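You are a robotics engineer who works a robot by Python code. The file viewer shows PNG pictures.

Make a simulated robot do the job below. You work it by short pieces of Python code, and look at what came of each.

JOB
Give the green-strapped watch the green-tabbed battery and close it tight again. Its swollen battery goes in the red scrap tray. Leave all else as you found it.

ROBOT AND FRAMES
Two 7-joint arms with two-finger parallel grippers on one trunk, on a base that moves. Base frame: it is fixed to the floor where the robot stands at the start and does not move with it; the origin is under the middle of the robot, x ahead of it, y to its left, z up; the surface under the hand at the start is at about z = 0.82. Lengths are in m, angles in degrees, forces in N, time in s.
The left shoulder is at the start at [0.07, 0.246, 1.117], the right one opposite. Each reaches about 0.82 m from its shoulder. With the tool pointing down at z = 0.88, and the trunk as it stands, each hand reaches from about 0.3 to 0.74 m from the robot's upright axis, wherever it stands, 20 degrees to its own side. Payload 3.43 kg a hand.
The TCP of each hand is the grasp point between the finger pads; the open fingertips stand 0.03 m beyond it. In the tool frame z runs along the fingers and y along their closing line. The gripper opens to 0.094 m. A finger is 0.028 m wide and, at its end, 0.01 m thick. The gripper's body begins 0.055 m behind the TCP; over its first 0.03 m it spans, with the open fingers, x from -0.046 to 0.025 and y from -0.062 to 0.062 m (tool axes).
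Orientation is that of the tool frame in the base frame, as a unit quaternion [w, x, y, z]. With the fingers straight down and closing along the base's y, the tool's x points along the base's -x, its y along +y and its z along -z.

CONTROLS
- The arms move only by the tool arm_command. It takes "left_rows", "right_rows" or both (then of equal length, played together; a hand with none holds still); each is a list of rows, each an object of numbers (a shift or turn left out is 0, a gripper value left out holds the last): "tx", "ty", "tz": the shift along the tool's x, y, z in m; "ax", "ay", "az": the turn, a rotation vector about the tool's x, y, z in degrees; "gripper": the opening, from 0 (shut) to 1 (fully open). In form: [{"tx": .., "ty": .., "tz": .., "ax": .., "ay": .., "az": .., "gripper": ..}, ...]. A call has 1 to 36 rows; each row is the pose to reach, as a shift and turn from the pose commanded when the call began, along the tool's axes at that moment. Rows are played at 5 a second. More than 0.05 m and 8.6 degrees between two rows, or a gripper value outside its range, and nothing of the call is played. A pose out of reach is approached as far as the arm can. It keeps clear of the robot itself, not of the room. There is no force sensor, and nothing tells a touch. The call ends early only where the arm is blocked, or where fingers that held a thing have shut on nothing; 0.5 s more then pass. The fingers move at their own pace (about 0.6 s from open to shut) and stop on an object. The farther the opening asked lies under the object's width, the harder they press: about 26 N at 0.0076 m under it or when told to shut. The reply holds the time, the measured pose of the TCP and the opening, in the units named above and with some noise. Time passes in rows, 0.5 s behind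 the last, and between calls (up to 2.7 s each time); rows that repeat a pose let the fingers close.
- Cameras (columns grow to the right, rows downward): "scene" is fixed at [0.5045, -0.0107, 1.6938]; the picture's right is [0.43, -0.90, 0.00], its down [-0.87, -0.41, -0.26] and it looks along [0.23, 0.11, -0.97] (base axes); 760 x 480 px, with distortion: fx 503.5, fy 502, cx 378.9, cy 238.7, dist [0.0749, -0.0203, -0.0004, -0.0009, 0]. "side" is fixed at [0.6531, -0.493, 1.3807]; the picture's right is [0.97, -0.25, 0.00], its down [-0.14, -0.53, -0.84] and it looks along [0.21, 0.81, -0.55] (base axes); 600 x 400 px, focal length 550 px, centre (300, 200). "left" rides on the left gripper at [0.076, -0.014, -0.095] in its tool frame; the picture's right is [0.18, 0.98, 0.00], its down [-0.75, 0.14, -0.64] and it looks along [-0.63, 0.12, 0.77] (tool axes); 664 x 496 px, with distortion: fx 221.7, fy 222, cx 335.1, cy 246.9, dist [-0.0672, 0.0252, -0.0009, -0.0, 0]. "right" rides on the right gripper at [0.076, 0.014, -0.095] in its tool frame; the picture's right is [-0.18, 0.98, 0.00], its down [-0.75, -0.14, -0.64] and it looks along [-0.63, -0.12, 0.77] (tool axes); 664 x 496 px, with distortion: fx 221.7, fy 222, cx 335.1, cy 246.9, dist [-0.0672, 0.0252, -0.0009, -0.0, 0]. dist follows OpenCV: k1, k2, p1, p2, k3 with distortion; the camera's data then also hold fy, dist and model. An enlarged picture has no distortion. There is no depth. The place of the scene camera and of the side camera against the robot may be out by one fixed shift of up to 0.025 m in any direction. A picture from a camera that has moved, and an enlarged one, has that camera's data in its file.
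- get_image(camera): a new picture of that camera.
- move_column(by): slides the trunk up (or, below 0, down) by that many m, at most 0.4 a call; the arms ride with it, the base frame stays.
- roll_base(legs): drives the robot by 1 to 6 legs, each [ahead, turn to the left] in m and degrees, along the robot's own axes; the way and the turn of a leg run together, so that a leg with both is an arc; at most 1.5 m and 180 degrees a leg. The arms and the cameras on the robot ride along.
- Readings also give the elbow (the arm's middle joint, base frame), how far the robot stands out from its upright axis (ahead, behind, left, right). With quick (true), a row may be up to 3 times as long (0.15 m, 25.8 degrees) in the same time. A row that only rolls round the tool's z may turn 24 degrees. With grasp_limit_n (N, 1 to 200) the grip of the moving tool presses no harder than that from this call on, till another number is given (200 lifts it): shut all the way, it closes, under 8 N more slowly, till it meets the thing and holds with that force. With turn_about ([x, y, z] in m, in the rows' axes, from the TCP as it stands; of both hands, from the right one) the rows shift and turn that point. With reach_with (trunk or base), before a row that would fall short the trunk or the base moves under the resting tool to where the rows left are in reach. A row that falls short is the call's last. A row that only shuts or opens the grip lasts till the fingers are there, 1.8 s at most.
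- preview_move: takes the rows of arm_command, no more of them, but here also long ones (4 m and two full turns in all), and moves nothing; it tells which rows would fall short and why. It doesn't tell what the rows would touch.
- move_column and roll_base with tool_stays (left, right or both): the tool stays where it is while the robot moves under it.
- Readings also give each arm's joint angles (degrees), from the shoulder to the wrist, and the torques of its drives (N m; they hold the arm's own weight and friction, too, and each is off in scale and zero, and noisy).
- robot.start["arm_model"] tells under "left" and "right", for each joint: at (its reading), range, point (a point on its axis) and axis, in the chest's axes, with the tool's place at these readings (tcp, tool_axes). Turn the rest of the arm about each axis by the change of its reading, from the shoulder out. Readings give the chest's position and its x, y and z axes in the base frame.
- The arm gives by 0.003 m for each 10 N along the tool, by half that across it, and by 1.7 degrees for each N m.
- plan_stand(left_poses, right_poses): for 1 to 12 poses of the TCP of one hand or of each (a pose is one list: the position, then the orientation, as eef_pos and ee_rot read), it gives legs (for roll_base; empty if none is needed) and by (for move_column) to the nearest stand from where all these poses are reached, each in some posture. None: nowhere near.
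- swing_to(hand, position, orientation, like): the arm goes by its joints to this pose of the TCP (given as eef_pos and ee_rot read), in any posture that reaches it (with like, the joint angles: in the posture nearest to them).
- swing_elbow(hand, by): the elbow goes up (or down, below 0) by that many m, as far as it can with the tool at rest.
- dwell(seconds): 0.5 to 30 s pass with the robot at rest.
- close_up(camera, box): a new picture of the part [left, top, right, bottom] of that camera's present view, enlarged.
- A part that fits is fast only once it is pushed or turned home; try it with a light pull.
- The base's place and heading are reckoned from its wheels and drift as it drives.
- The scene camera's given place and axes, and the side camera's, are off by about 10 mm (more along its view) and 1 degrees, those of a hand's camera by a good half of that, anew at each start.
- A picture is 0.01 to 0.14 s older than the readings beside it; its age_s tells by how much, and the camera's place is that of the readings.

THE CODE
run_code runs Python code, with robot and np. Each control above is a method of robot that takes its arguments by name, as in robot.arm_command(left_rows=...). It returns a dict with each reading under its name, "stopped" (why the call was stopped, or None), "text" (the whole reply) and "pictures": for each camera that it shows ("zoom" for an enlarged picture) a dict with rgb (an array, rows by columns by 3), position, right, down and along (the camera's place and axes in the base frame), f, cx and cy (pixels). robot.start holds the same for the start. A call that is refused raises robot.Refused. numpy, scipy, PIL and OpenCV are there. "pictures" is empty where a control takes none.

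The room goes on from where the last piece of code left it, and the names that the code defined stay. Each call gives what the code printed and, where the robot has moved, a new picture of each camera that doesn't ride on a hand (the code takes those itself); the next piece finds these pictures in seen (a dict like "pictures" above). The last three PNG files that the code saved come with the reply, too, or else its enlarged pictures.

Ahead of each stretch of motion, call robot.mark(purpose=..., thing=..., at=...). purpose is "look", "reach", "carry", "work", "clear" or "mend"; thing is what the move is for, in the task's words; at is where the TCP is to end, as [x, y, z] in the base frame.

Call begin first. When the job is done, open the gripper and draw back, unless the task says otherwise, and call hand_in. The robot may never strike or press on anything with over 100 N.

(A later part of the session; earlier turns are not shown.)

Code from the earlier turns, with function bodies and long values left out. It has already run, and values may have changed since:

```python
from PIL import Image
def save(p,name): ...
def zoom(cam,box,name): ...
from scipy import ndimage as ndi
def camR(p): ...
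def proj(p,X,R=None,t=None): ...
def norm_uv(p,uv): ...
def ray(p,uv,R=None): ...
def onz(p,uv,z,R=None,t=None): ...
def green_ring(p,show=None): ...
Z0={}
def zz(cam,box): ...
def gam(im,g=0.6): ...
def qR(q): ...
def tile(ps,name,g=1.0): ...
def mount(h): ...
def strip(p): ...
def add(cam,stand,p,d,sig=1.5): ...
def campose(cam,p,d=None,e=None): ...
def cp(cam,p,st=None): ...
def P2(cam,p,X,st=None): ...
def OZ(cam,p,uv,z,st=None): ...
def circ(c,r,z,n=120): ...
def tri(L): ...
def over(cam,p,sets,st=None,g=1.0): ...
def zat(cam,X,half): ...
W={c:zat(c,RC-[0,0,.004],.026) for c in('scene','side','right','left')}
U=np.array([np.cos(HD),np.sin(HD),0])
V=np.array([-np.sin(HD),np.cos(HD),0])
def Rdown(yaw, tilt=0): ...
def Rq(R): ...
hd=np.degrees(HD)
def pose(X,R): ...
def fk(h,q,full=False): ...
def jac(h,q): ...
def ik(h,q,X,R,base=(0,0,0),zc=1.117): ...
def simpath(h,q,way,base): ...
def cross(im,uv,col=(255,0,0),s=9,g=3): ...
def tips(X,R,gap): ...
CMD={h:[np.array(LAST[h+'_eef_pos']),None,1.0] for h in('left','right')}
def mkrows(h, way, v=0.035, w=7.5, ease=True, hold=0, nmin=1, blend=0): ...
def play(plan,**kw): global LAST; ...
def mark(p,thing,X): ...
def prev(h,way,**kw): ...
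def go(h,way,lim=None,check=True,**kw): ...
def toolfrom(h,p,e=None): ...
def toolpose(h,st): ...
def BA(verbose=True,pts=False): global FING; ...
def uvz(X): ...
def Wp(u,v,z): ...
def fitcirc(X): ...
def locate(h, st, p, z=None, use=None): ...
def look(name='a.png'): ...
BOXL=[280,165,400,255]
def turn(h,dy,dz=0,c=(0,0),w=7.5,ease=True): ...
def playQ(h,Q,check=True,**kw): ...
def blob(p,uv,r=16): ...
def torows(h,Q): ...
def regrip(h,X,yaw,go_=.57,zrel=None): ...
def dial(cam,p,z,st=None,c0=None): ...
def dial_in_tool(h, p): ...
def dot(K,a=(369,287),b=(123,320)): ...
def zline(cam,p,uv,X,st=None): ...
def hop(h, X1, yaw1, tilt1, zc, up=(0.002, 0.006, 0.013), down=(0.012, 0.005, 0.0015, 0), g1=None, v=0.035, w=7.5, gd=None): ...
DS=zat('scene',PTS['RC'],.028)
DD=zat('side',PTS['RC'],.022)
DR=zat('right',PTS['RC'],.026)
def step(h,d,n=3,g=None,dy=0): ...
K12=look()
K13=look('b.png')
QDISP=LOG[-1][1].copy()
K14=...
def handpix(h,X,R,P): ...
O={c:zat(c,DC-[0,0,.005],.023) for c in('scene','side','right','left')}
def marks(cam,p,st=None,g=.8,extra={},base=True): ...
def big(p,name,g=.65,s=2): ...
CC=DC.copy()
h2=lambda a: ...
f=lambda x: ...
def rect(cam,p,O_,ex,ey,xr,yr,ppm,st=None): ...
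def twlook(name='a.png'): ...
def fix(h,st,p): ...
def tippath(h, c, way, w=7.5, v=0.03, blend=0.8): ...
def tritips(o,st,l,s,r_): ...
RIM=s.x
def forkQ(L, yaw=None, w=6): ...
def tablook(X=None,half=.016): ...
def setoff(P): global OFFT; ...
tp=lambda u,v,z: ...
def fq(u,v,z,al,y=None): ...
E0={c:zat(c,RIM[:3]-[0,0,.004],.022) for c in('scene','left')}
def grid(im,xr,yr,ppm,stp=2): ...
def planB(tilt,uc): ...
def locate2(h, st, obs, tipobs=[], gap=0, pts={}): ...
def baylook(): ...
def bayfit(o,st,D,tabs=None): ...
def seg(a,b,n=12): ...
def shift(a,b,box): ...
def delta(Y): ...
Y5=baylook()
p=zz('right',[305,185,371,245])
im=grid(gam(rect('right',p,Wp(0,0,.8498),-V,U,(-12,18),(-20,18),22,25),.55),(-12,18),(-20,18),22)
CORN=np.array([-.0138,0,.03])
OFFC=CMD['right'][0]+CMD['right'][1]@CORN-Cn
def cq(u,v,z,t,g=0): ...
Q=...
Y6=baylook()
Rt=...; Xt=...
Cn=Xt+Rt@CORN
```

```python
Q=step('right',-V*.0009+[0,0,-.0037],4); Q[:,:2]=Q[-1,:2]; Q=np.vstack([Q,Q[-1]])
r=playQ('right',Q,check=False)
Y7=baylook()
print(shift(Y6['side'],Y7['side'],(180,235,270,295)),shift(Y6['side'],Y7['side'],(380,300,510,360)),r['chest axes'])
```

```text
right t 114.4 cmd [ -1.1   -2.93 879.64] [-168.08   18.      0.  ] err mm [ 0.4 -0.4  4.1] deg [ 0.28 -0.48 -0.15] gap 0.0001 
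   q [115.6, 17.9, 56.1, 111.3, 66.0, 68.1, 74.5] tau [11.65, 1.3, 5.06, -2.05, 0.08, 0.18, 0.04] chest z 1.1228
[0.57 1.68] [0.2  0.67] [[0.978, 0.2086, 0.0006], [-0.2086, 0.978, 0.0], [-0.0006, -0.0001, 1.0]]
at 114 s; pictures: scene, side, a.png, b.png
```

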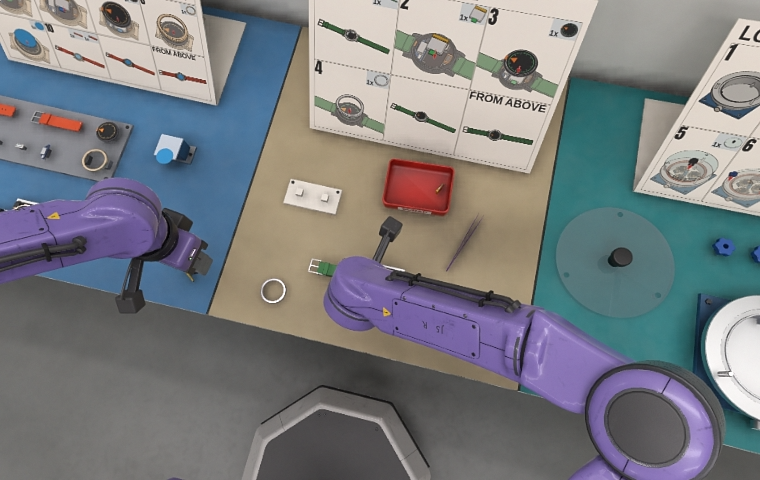

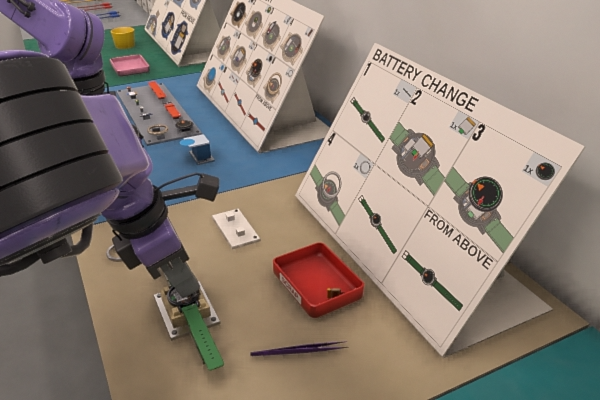

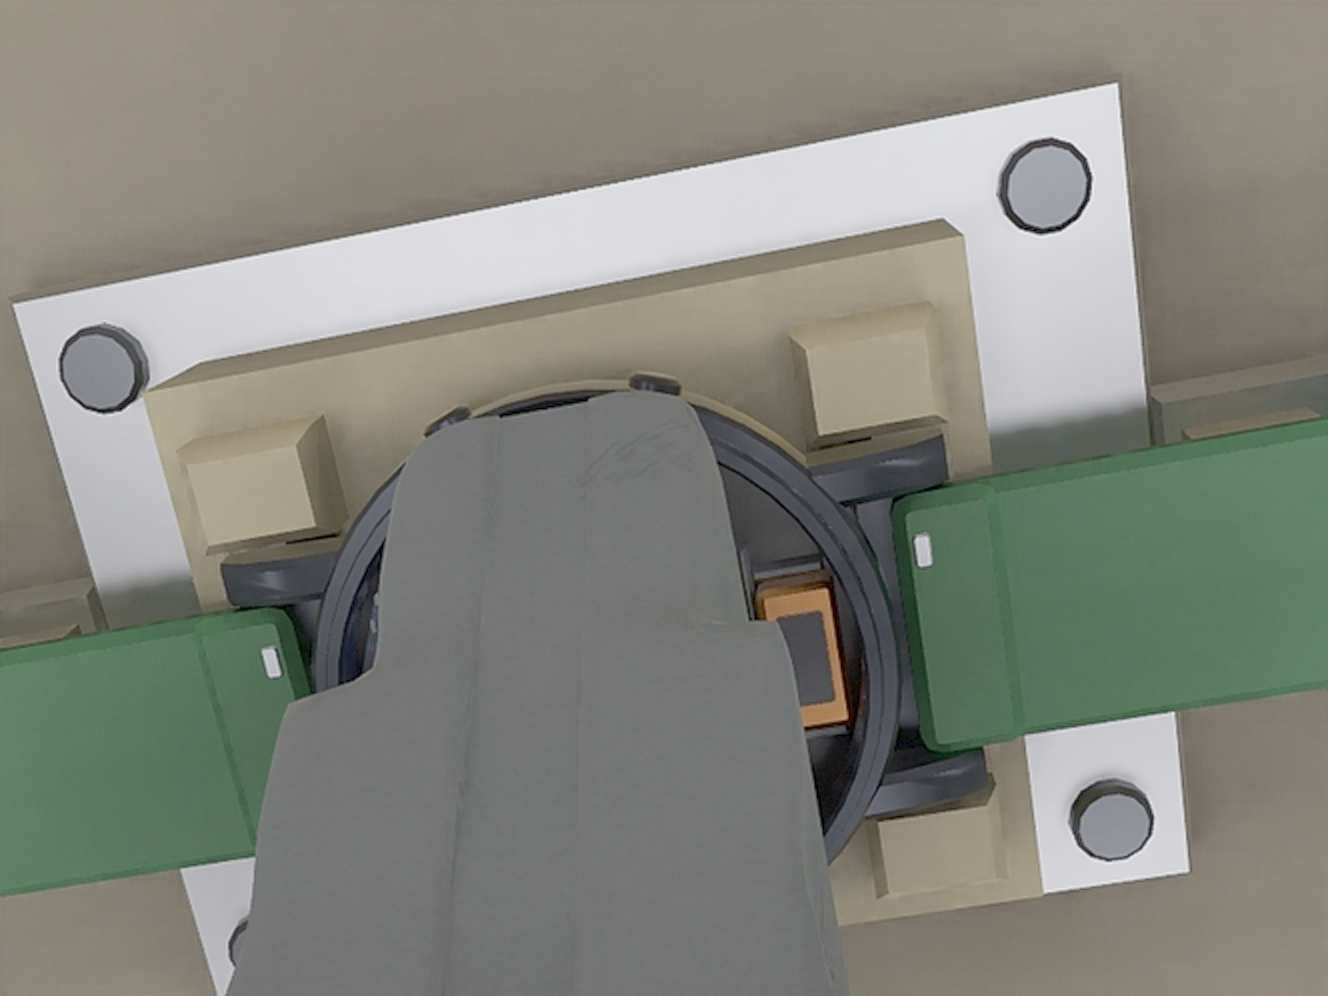

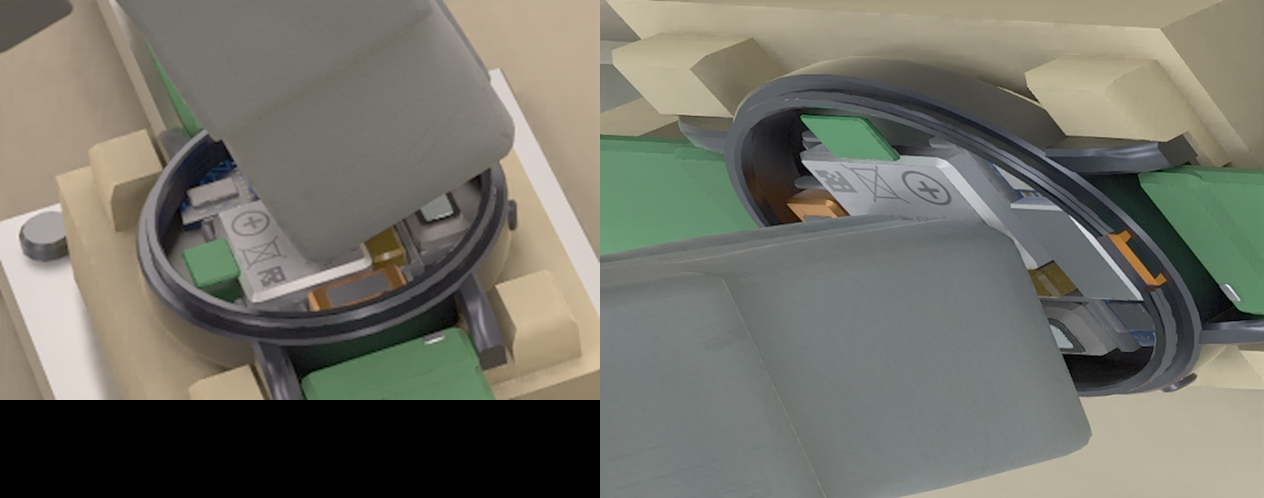

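```python
XR=Wp(-.14,-.27,.94); print(handpix('right',XR,Rdown(hd-180,14),np.array([RIM[:3]])))
Q=hop('right',XR,hd-180,14,.945,up=(.003,.008,.02),down=(0,),g1=1.0,v=.042); Q[3:,5]=np.minimum(1,np.arange(1,len(Q)-2)/4)
Q=np.vstack([Q[:-1],Q[-2]*.25+Q[-1]*.75,Q[-1]])
mark('clear','green-tabbed battery',XR)
r=playQ('right',Q)
E1={c:zat(c,RIM[:3]-[0,0,.003],.023) for c in('scene','side','right','left')}
tile([E1['scene'],E1['side']],'a.png',.75); tile([E1['right'],E1['left']],'b.png',.6)
```

```text
[[-87.0, 68.0]]
Traceback (most recent call last):
  File "code109", line 6, in <module>
    r=playQ('right',Q)
  File "code32", line 12, in playQ
    if 'every row is in reach' not in t: raise RuntimeError(t)
                                         ^^^^^^^^^^^^^^^^^^^^^
RuntimeError: right hand would fall short: row 10, 11, 12, 13, 14 (row 10: joint 4 at its end (1 is at the shoulder); short by 0.026 m and 0.0 degrees; the last pose is in reach with the trunk moved by -0.15 m; with reach_with the robot looks for a place from which the rows are in reach)
at 114 s; pictures: scene, side
```

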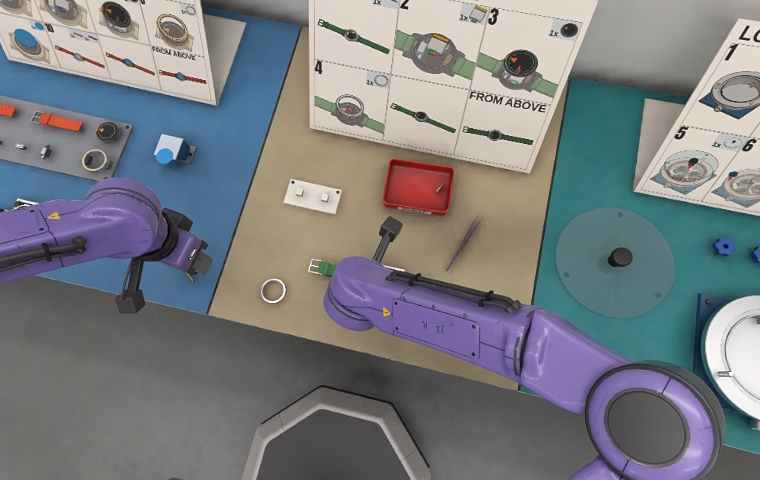

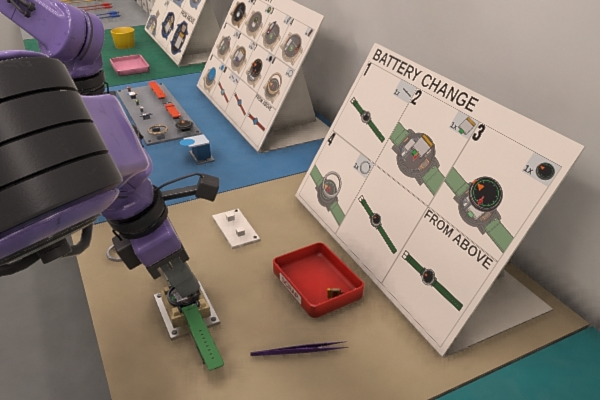

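```python
def planR(u,v,z,y,t):
    Q=hop('right',Wp(u,v,z),hd+y,t,z+.003,up=(.003,.008,.02),down=(0,),g1=1.0,v=.042,w=8.3); Q[3:,5]=np.minimum(1,np.arange(1,len(Q)-2)/4)
    return np.vstack([Q[:-1],Q[-2]*.25+Q[-1]*.75,Q[-1]])
for a in[(-.12,-.26,.93,-180,0),(-.12,-.26,.94,-195,0),(-.11,-.27,.93,-200,3),(-.125,-.25,.93,-190,0)]:
    Q=planR(*a); print(a,handpix('right',Q[-1,:3],Rdown(*Q[-1,3:5]),np.array([RIM[:3]])),len(Q),robot.preview_move(right_rows=torows('right',Q))['text'][:120])
```

```text
(-0.12, -0.26, 0.93, -180, 0) [[-322.0, 9.0]] 13 every row is in reach
(-0.12, -0.26, 0.94, -195, 0) [[-8.0, 186.0]] 13 every row is in reach
(-0.11, -0.27, 0.93, -200, 3) [[34.0, 234.0]] 14 every row is in reach
(-0.125, -0.25, 0.93, -190, 0) [[-92.0, 140.0]] 13 every row is in reach
at 114 s; pictures: scene, side
```

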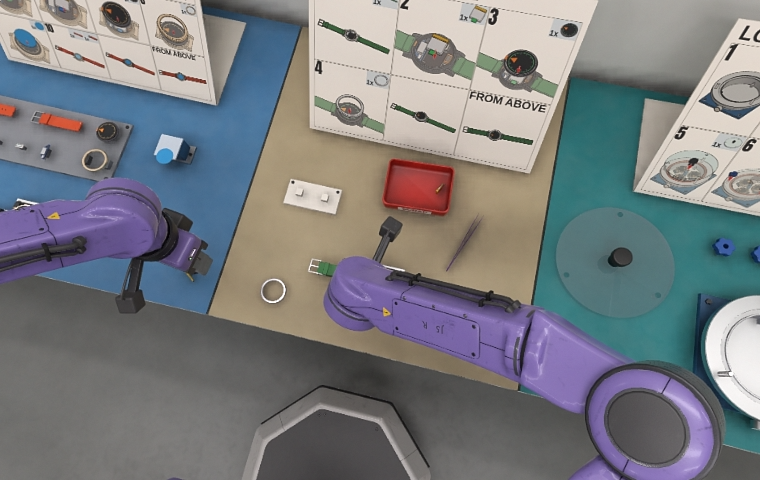

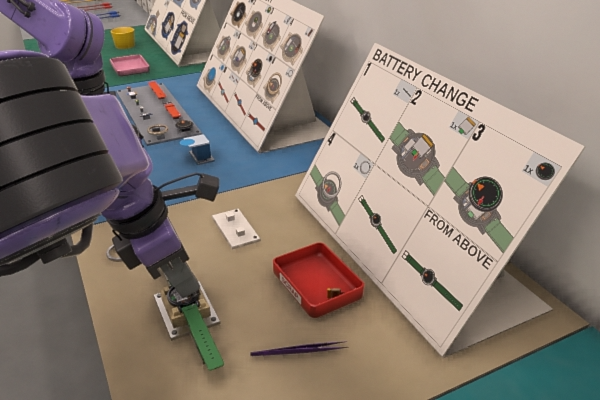

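```python
Q=planR(-.13,-.26,.93,-208,2); print(handpix('right',Q[-1,:3],Rdown(*Q[-1,3:5]),np.array([RIM[:3]])))
mark('clear','green-tabbed battery',Q[-1,:3])
r=playQ('right',Q)
E1={c:zat(c,RIM[:3]-[0,0,.003],.023) for c in('scene','side','right','left')}
tile([E1['scene'],E1['side']],'a.png',.75); tile([E1['right'],E1['left']],'b.png',.6)
```

```text
[[54.0, 247.0]]
right t 117.7 cmd [-130. -260.  930.] [-196.08    2.      1.  ] err mm [-1.5  1.3  1. ] deg [ 0.49 -0.15 -0.12] gap 0.094 
   q [154.8, 87.2, 24.6, 142.7, 56.1, 105.0, 49.1] tau [6.22, -7.29, 5.64, -1.38, -0.08, 0.44, 0.15] chest z 1.1218
at 118 s; pictures: scene, side, a.png, b.png
```

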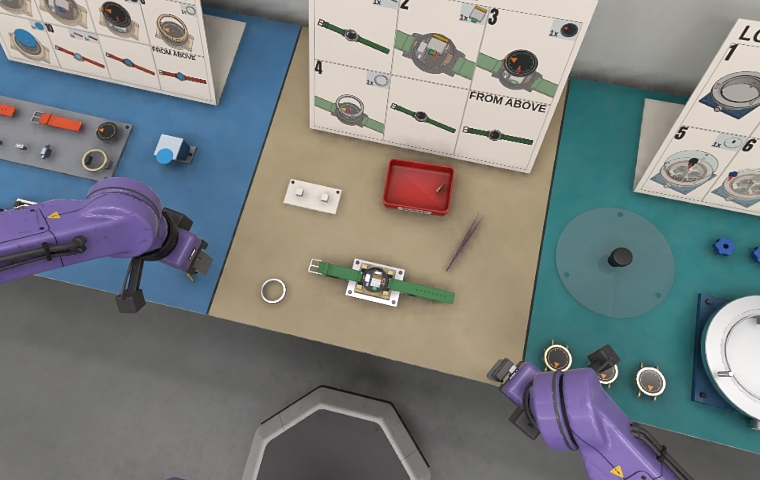

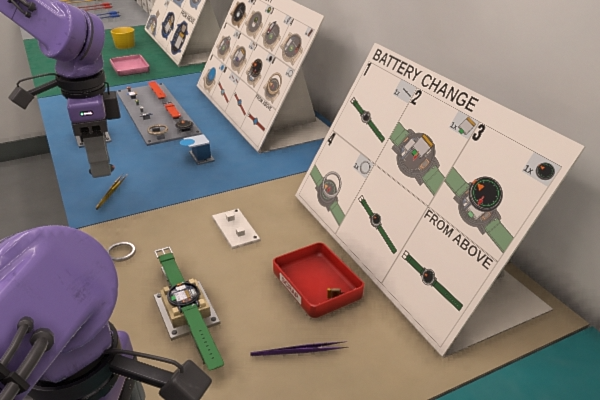

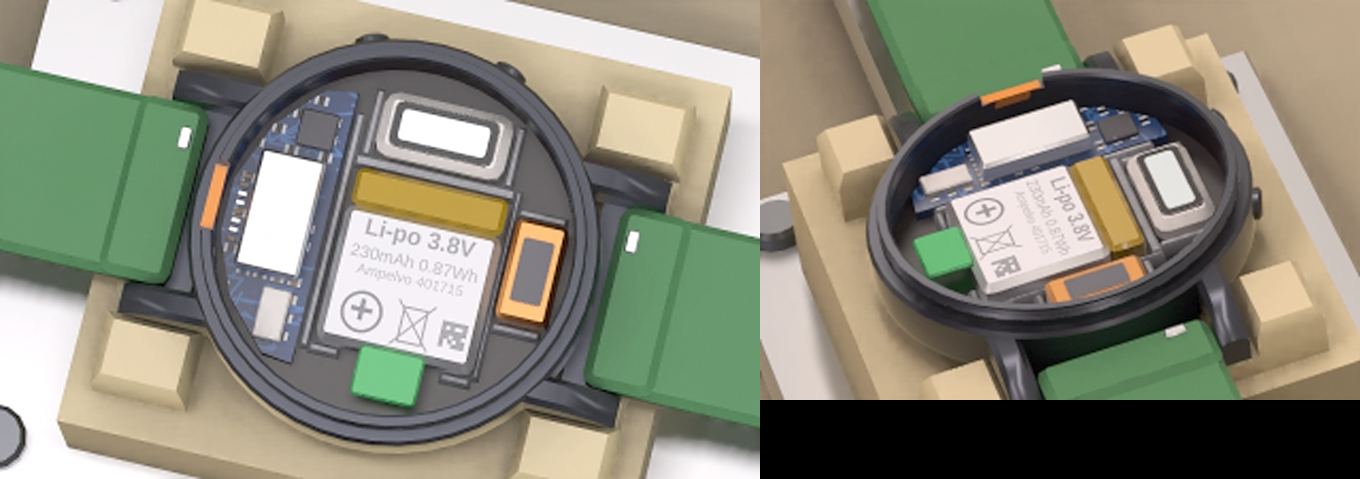

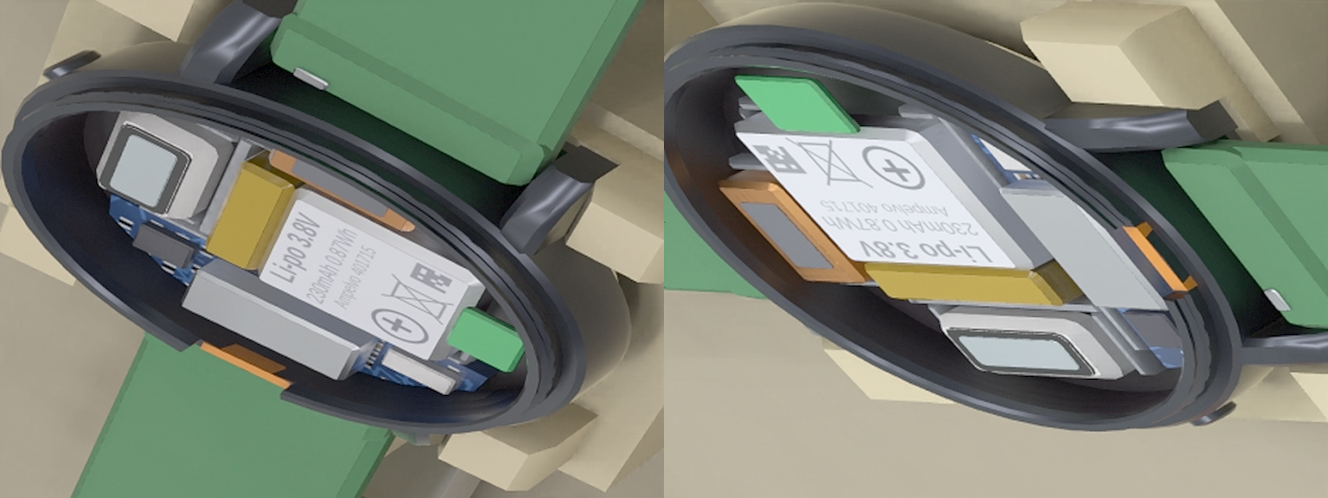

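```python
print(type(E1), [ (k.keys() if isinstance(k,dict) else k) for k in E1][:1], len(E1))
print(type(E0),len(E0), type(K13),len(K13), type(DS), type(DD), type(DR), type(O))
XW0=Wp(0,-.001,.851)
M0=[zat('scene',XW0,.032),zat('side',XW0,.032),zat('right',XW0,.035)]
tile(M0[:2],'a.png',.75)
pl=robot.get_image(camera='left')['pictures']['left']
tile([M0[2],pl],'b.png',.75)
tile(list(K13),'c.png',.75)
print(uvz(QDISP[:3]),QDISP[3:], CC, RIM if 'RIM' in globals() else None)
```

```text
<class 'dict'> ['scene'] 4
<class 'dict'> 2 <class 'tuple'> 3 <class 'dict'> <class 'dict'> <class 'dict'> <class 'dict'>
[[ -1.48   0.51 883.1 ]] [91.92193918  0.          0.        ] [0.6487818  0.09063839 0.85551831] [0.64911273 0.09127477 0.85167623 0.01926459]
at 118 s; pictures: a.png, b.png, c.png
```

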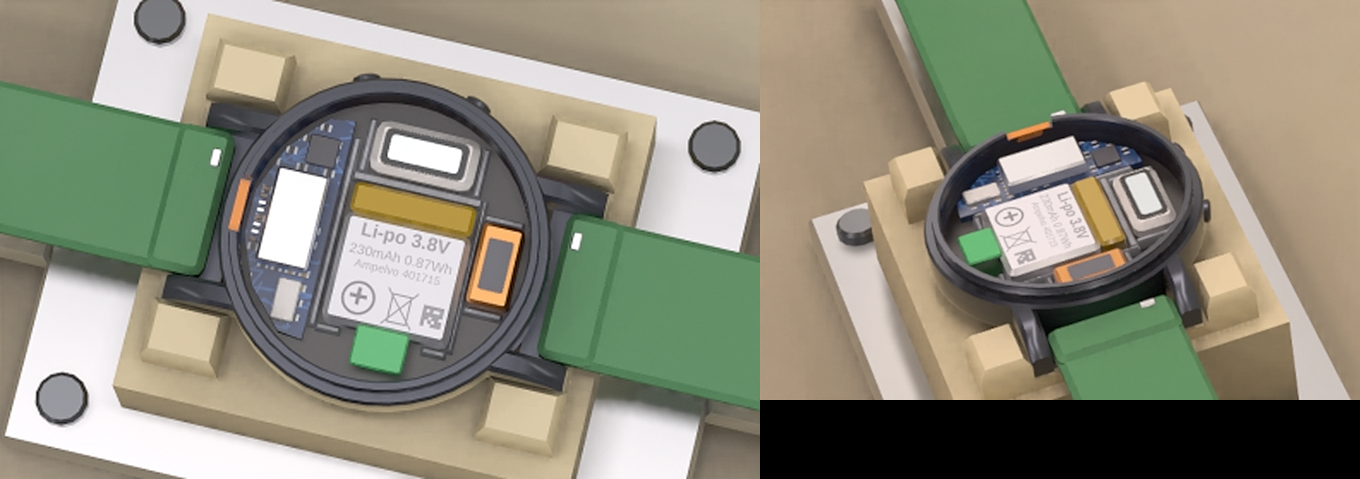

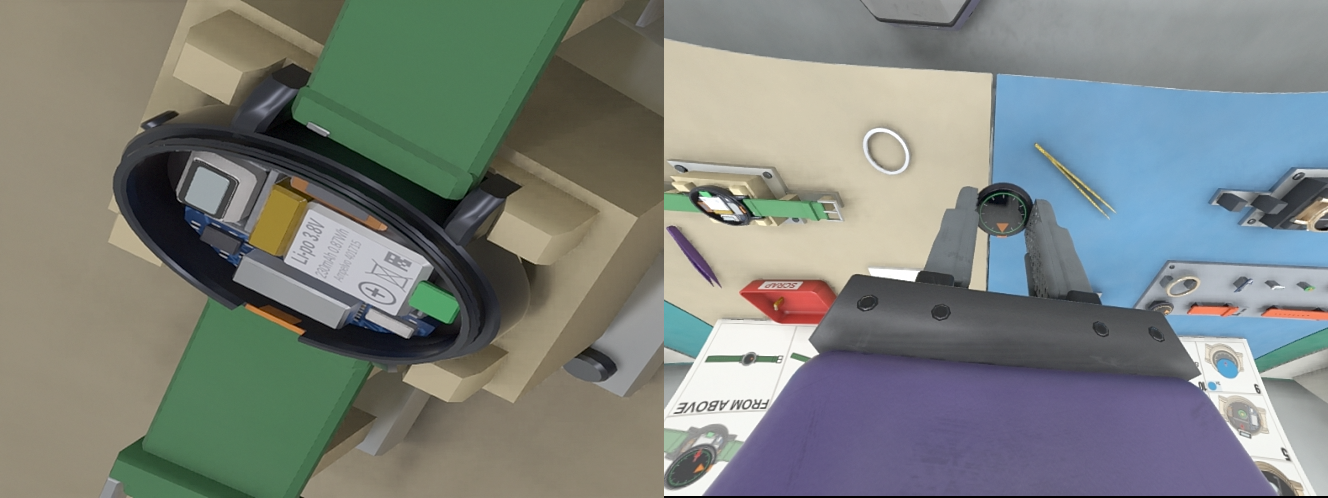

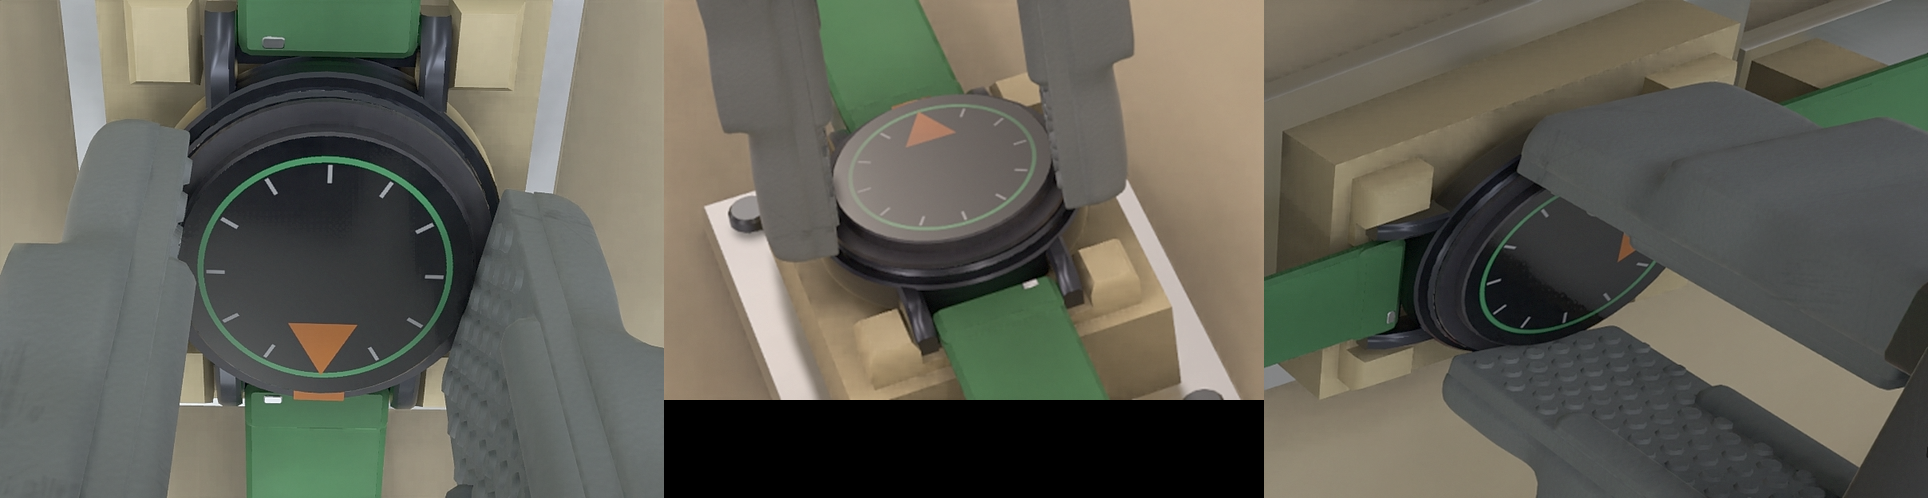

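```python
print(DD.keys(),DS.keys(),O.keys(),E1.keys())
ppm=14; xr=(-32,32); yr=(-30,30)
def topv(cam,p,z,st=None,c=(0,0)): # picture right = -V, up = U
    return rect(cam,p,Wp(c[0],c[1],z),-V,U,xr,yr,ppm,st)
A=topv('scene',DD['scene'],.850); Bn=topv('scene',M0[0],.850)
tile([{'rgb':grid(A.copy(),xr,yr,ppm,4)},{'rgb':grid(Bn.copy(),xr,yr,ppm,4)}],'a.png',.7)
def pins(im):
    b=im.min(2).astype(float); out=[]
    for x0,x1 in((-29,-22),(22,29)):
        xs=slice(int((x0-xr[0])*ppm),int((x1-xr[0])*ppm)); ys=slice(int((yr[1]-9)*ppm),int((yr[1]-3)*ppm))
        s=b[ys,xs]; m=np.clip(s-150,0,None); v,u=ndi.center_of_mass(m)
        out.append([yr[1]-(v+ys.start+1)/ppm, -(xr[0]+(u+xs.start)/ppm)])
    out=np.array(out); d=out[0]-out[1]
    return out.round(2),out.mean(0).round(2),round(np.degrees(np.arctan2(-d[0],d[1])),2)
for nm,p in (('DD',DD['scene']),('O',O['scene']),('now',M0[0])):
    print(nm,pins(topv('scene',p,.850)))
pz=zz('left',BOXL); tile([pz],'b.png',.7)
```

```text
dict_keys(['position', 'right', 'down', 'along', 'f', 'cx', 'cy', 'age_s', 'rgb']) dict_keys(['position', 'right', 'down', 'along', 'f', 'cx', 'cy', 'age_s', 'rgb']) dict_keys(['scene', 'side', 'right', 'left']) dict_keys(['scene', 'side', 'right', 'left'])
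Traceback (most recent call last):
  File "code116", line 5, in <module>
    A=topv('scene',DD['scene'],.850); Bn=topv('scene',M0[0],.850)
                   ~~^^^^^^^^^
KeyError: 'scene'
at 118 s; pictures: none, as the robot has not moved
```

```python
print(DS['position'],DD['position'],DR['position'])
A=topv('scene',DS,.850); Bn=topv('scene',M0[0],.850)
tile([{'rgb':grid(A.copy(),xr,yr,ppm,4)},{'rgb':grid(Bn.copy(),xr,yr,ppm,4)}],'a.png',.7)
def pins(im):
    b=im.min(2).astype(float); out=[]
    for x0,x1 in((-29,-22),(22,29)):
        xs=slice(int((x0-xr[0])*ppm),int((x1-xr[0])*ppm)); ys=slice(int((yr[1]-9)*ppm),int((yr[1]-3)*ppm))
        s=b[ys,xs]; m=np.clip(s-150,0,None); v,u=ndi.center_of_mass(m)
        out.append([yr[1]-(v+ys.start+1)/ppm, -(xr[0]+(u+xs.start)/ppm)])
    out=np.array(out); d=out[0]-out[1]
    return out.round(2).tolist(),out.mean(0).round(2),round(np.degrees(np.arctan2(-d[0],d[1])),2)
for nm,p in (('DS',DS),('O',O['scene']),('now',M0[0])):
    print(nm,pins(topv('scene',p,.850)))
pz=zz('left',BOXL); tile([pz,K13[0],K14[0]],'b.png',.7)
```

```text
[ 0.5045 -0.0107  1.6938] [ 0.6531 -0.493   1.3807] [ 0.4802 -0.1351  1.121 ]
DS ([[5.92, 24.15], [5.85, -25.12]], array([ 5.89, -0.48]), np.float64(-0.08))
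O ([[6.01, 24.2], [5.86, -25.05]], array([ 5.94, -0.42]), np.float64(-0.17))
now ([[5.95, 23.15], [5.86, -26.08]], array([ 5.9 , -1.47]), np.float64(-0.11))
at 118 s; pictures: a.png, b.png
```

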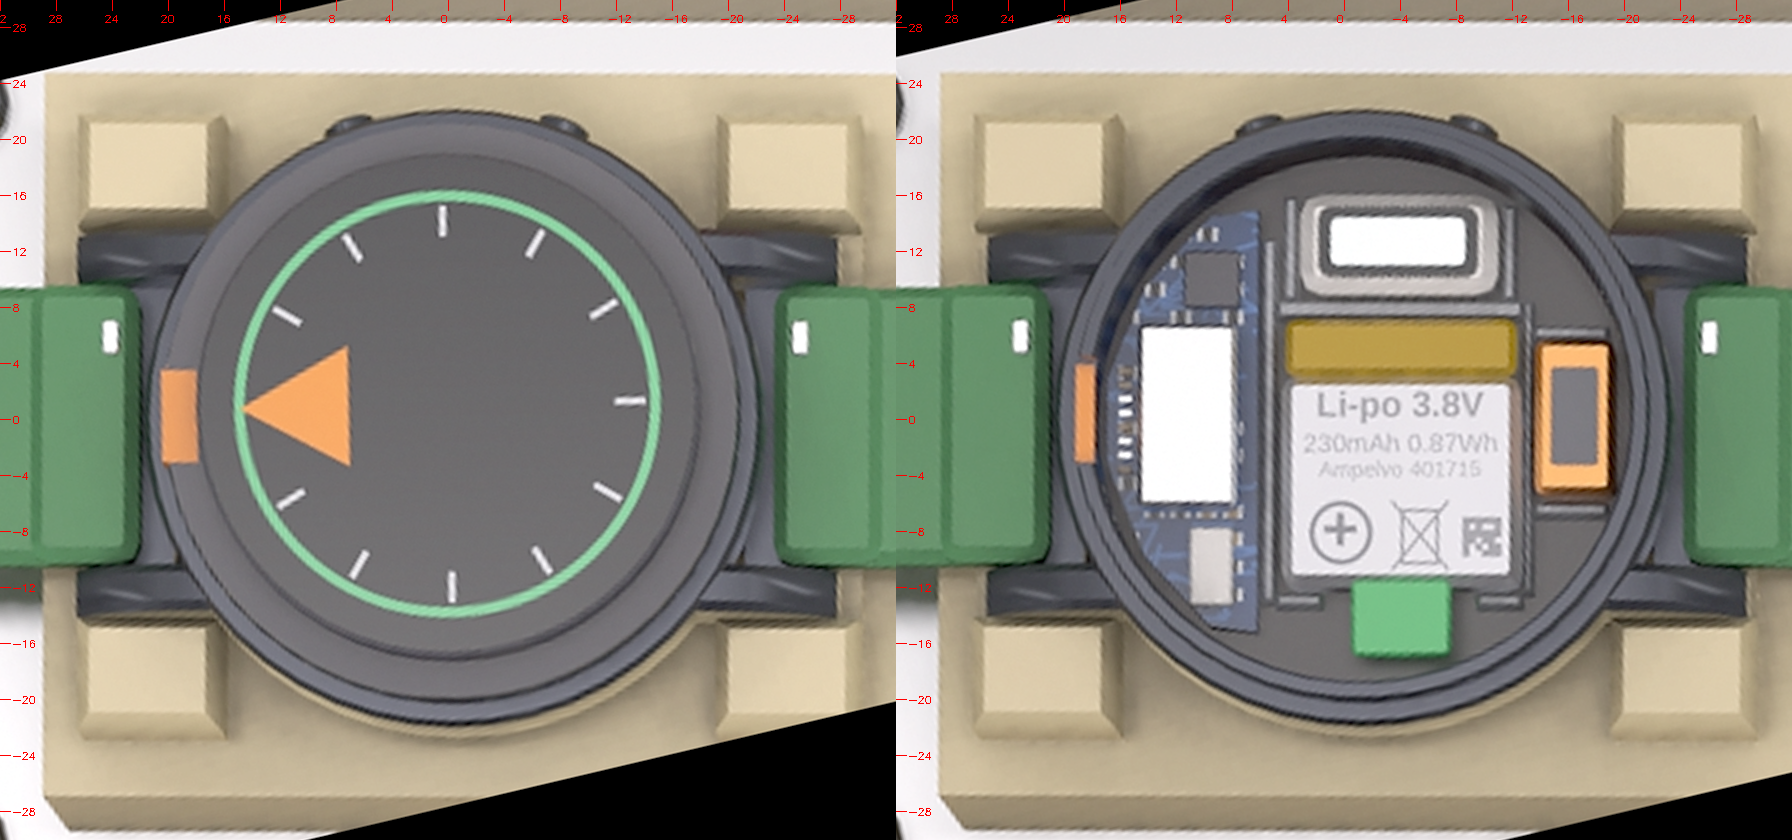

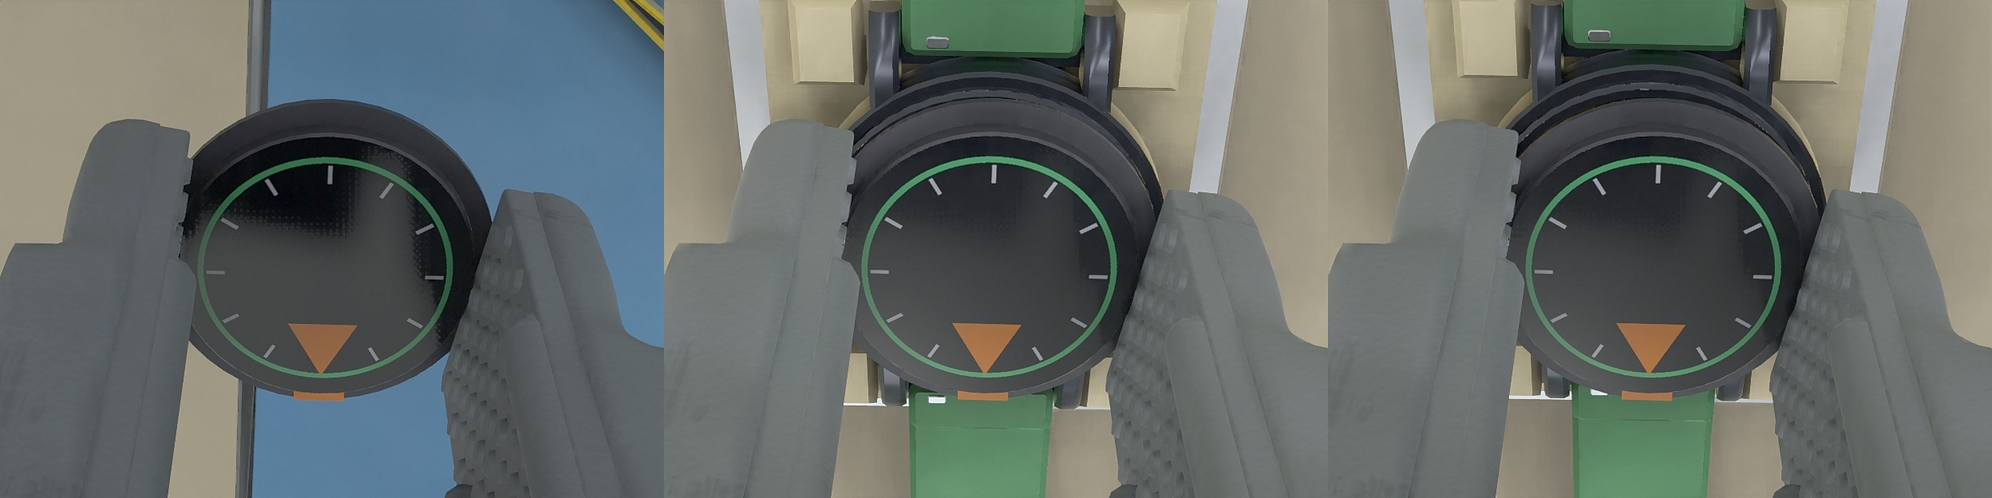

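```python
print(type(W), W.keys() if isinstance(W,dict) else len(W)); print(type(Z0), Z0.keys() if isinstance(Z0,dict) else len(Z0))
def find_scene(o,path,out,dep=0):
    if isinstance(o,dict):
        if 'rgb' in o and 'position' in o:
            if abs(o['position'][2]-1.6938)<1e-3: out.append((path,o))
        elif dep<2:
            for k,v_ in o.items(): find_scene(v_,f'{path}[{k!r}]',out,dep+1)
    elif isinstance(o,(list,tuple)) and dep<2 and len(o)<20:
        for k,v_ in enumerate(o): find_scene(v_,f'{path}[{k}]',out,dep+1)
SC=[]
for k_,v_ in list(globals().items()):
    if not k_.startswith('_') and k_!='SC': find_scene(v_,k_,SC)
for nm,p in SC:
    uv=P2('scene',p,XW0)[0]
    if p['f']>2000 and 100<uv[0]<660 and 50<uv[1]<430:
        try: print(nm,round(p['f']),pins(topv('scene',p,.850)))
        except Exception as e: print(nm,e)
```

```text
<class 'dict'> dict_keys(['scene', 'side', 'right', 'left'])
<class 'dict'> dict_keys(['scene', 'side', 'right', 'left'])
Z0['scene'] 3887 ([[6.36, 23.45], [6.14, -25.54]], array([ 6.25, -1.04]), np.float64(-0.26))
p 6485 ([[5.95, 23.15], [5.86, -26.08]], array([ 5.9 , -1.47]), np.float64(-0.11))
W['scene'] 7820 ([[6.29, 23.34], [5.81, -25.29]], array([ 6.05, -0.97]), np.float64(-0.56))
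DS 7230 ([[5.92, 24.15], [5.85, -25.12]], array([ 5.89, -0.48]), np.float64(-0.08))
O['scene'] 8044 ([[6.01, 24.2], [5.86, -25.05]], array([ 5.94, -0.42]), np.float64(-0.17))
scipy/ndimage/_measurements.py:1550: RuntimeWarning: invalid value encountered in scalar divide
  results = [sum_labels(input * grids[dir].astype(float), labels, index) / normalizer
V0['scene'] 8044 ([[nan, nan], [nan, nan]], array([nan, nan]), np.float64(nan))
V1['scene'] 8044 ([[nan, nan], [nan, nan]], array([nan, nan]), np.float64(nan))
V2['scene'] 8044 ([[nan, nan], [nan, nan]], array([nan, nan]), np.float64(nan))
V3['scene'] 8044 ([[nan, nan], [nan, nan]], array([nan, nan]), np.float64(nan))
V4['scene'] 8044 ([[nan, nan], [nan, nan]], array([nan, nan]), np.float64(nan))
E0['scene'] 8044 ([[5.97, 24.09], [5.89, -25.16]], array([ 5.93, -0.54]), np.float64(-0.09))
E1['scene'] 8044 ([[5.94, 23.13], [5.86, -26.12]], array([ 5.9 , -1.49]), np.float64(-0.1))
M0[0] 6485 ([[5.95, 23.15], [5.86, -26.08]], array([ 5.9 , -1.47]), np.float64(-0.11))
at 118 s; pictures: none, as the robot has not moved
```

```python
ims=[{'rgb':grid(topv('scene',p,z).copy(),xr,yr,ppm,4)} for p,z in((Z0['scene'],.8554),(M0[0],.8512))]
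tile(ims,'a.png',.7)
def dialturn(cam,p,z=.8555,c0=None,st=None):
    d,c,rad=dial(cam,p,z,st,c0); an=[]
    for n,uv in d.items():
        if n=='RC': continue
        X=OZ(cam,p,uv,z,st)[0]-c; an.append((np.degrees(np.arctan2(-X@U,X@V))-30*int(n[1:])+180)%360-180)
    return uvz(c)[0],round(rad*1000,2),round(np.mean(an),2),len(an)
print(dialturn('scene',Z0['scene']),dialturn('scene',W['scene']),dialturn('scene',DS))
print(dial_in_tool('left',K13[0]),dial_in_tool('left',K12[0]))
# notch close-ups
n1=rect('scene',M0[0],Wp(0,.018,.8517),-V,U,(-6,6),(-7,7),40); n2=rect('scene',DS,Wp(0,.019,.8535),-V,U,(-6,6),(-7,7),40); n3=rect('side',M0[1],Wp(0,.018,.8517),-V,U,(-6,6),(-7,7),40); n4=rect('right',M0[2],Wp(0,.018,.8517),-V,U,(-6,6),(-7,7),40)
tile([{'rgb':grid(n.copy(),(-6,6),(-7,7),40,1)} for n in(n1,n2,n3,n4)],'b.png',.6)
```

```text
(array([  0.74,  -0.95, 855.5 ]), np.float64(14.78), np.float64(-0.1), 11) (array([  0.64,  -1.09, 855.5 ]), np.float64(14.78), np.float64(-0.1), 11) (array([  0.1 ,  -0.32, 855.5 ]), np.float64(14.77), np.float64(1.27), 11)
(array([-0.48,  0.03, 28.56]), np.float64(-0.73), 12, np.float64(0.17)) (array([-0.19, -0.66, 28.55]), np.float64(1.42), 12, np.float64(0.16))
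at 118 s; pictures: a.png, b.png
```

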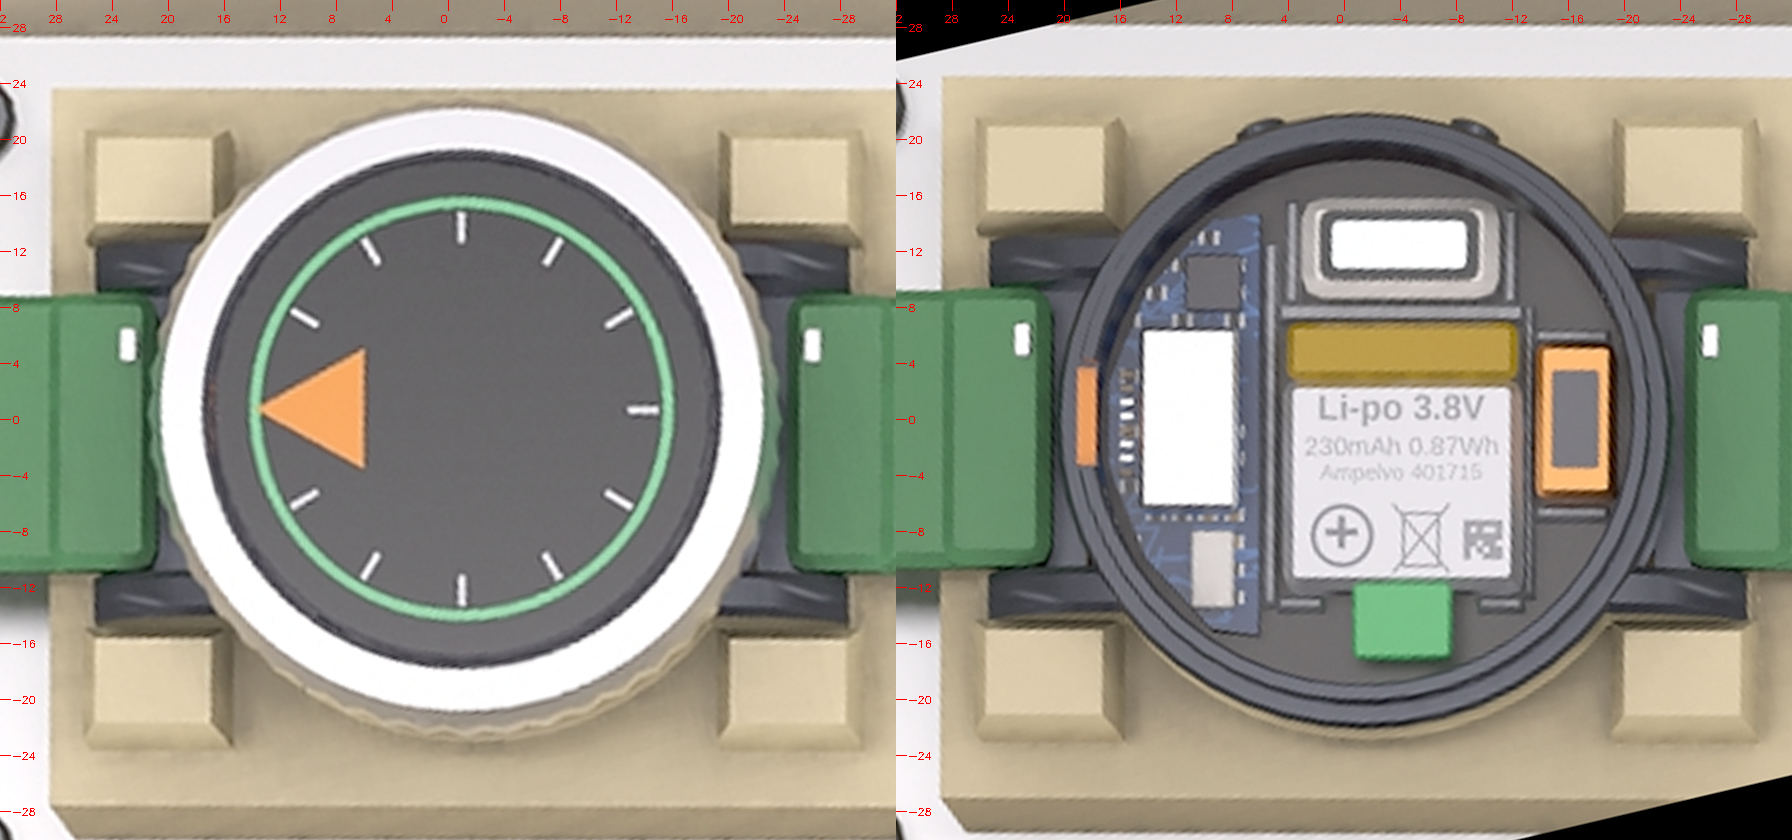

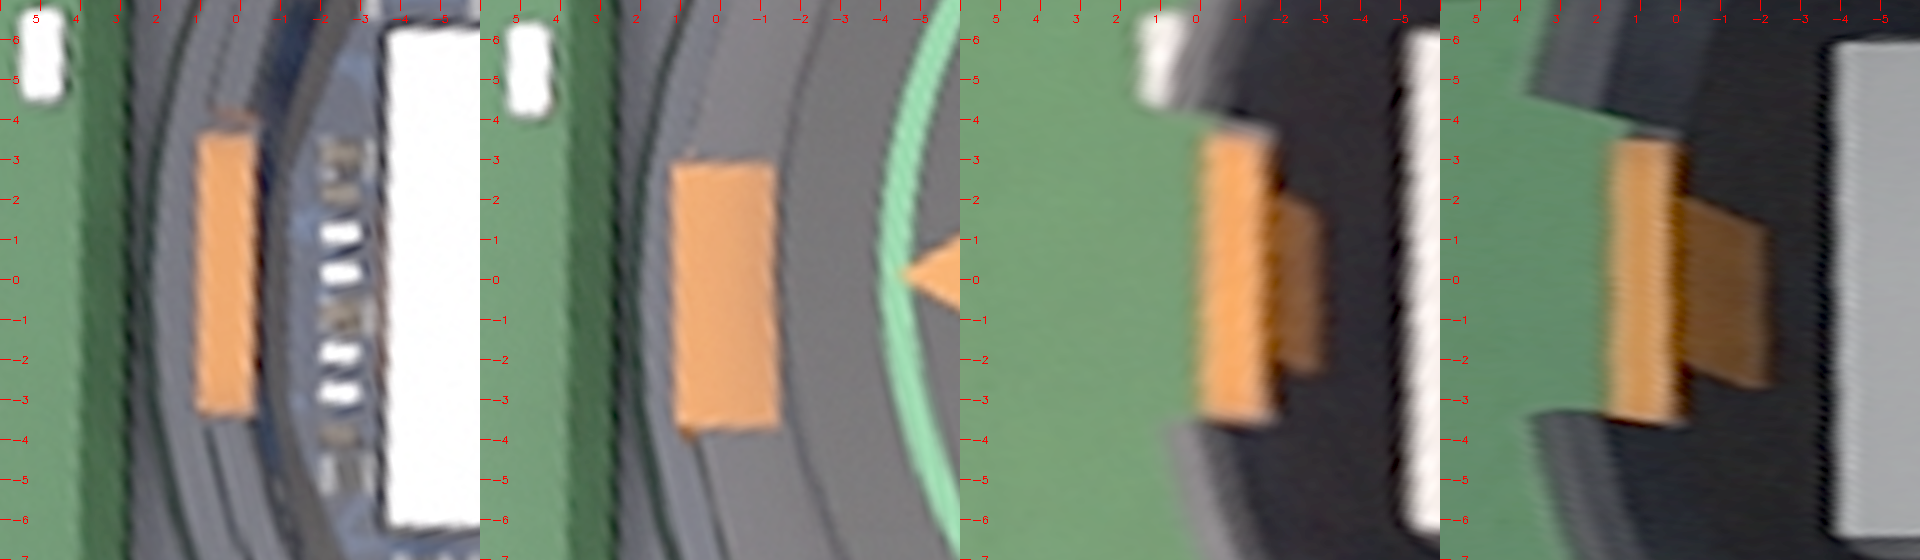

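```python
print(dialturn('side',K13[1]), dialturn('side',DD))
XD=Wp(-.00125,-.0005,.8831)
Q=hop('left',XD+[0,0,.0045],hd+81,0,.945,up=(),down=(.02,.009,.003,0),v=.04)
print(len(Q)); print(uvz(Q[:,:3]))
mark('carry','display of the green-strapped watch',XD)
r=playQ('left',Q)
def look2(name='a.png'):
    a=zz('left',BOXL); b=zz('side',[152,270,218,318]); c=zat('right',Wp(0,-.001,.853),.033); tile([a,b,c],name,.7); return a,b,c
N0=look2()
```

```text
(array([ -0.12,  -0.12, 855.5 ]), np.float64(14.73), np.float64(-0.73), 11) (array([  0.1 ,  -0.45, 855.5 ]), np.float64(14.75), np.float64(1.32), 11)
17
[[-48.29 270.17 946.23]
 [-45.76 255.63 947.18]
 [-42.56 237.16 947.78]
 [-38.8  215.56 947.94]
 [-34.64 191.6  947.59]
 [-30.2  166.07 946.64]
 [-25.63 139.75 945.  ]
 [-21.05 113.43 942.6 ]
 [-16.61  87.9  939.36]
 [-12.45  63.94 935.19]
 [ -8.69  42.34 930.01]
 [ -5.49  23.87 923.74]
 [ -2.96   9.33 916.3 ]
 [ -1.25  -0.5  907.6 ]
 [ -1.25  -0.5  896.6 ]
 [ -1.25  -0.5  890.6 ]
 [ -1.25  -0.5  887.6 ]]
left t 121.4 cmd [ -1.25  -0.5  887.6 ] [92.92  0.    0.  ] err mm [ 0.3 -1.2  2.1] deg [0.08 0.08 0.08] gap 0.0344 
   q [134.2, -14.3, 33.5, 91.2, -7.0, -52.5, 143.3] tau [15.8, 5.08, 2.53, -5.18, -0.04, 0.17, -0.07] chest z 1.121
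at 121 s; pictures: scene, side, a.png
```

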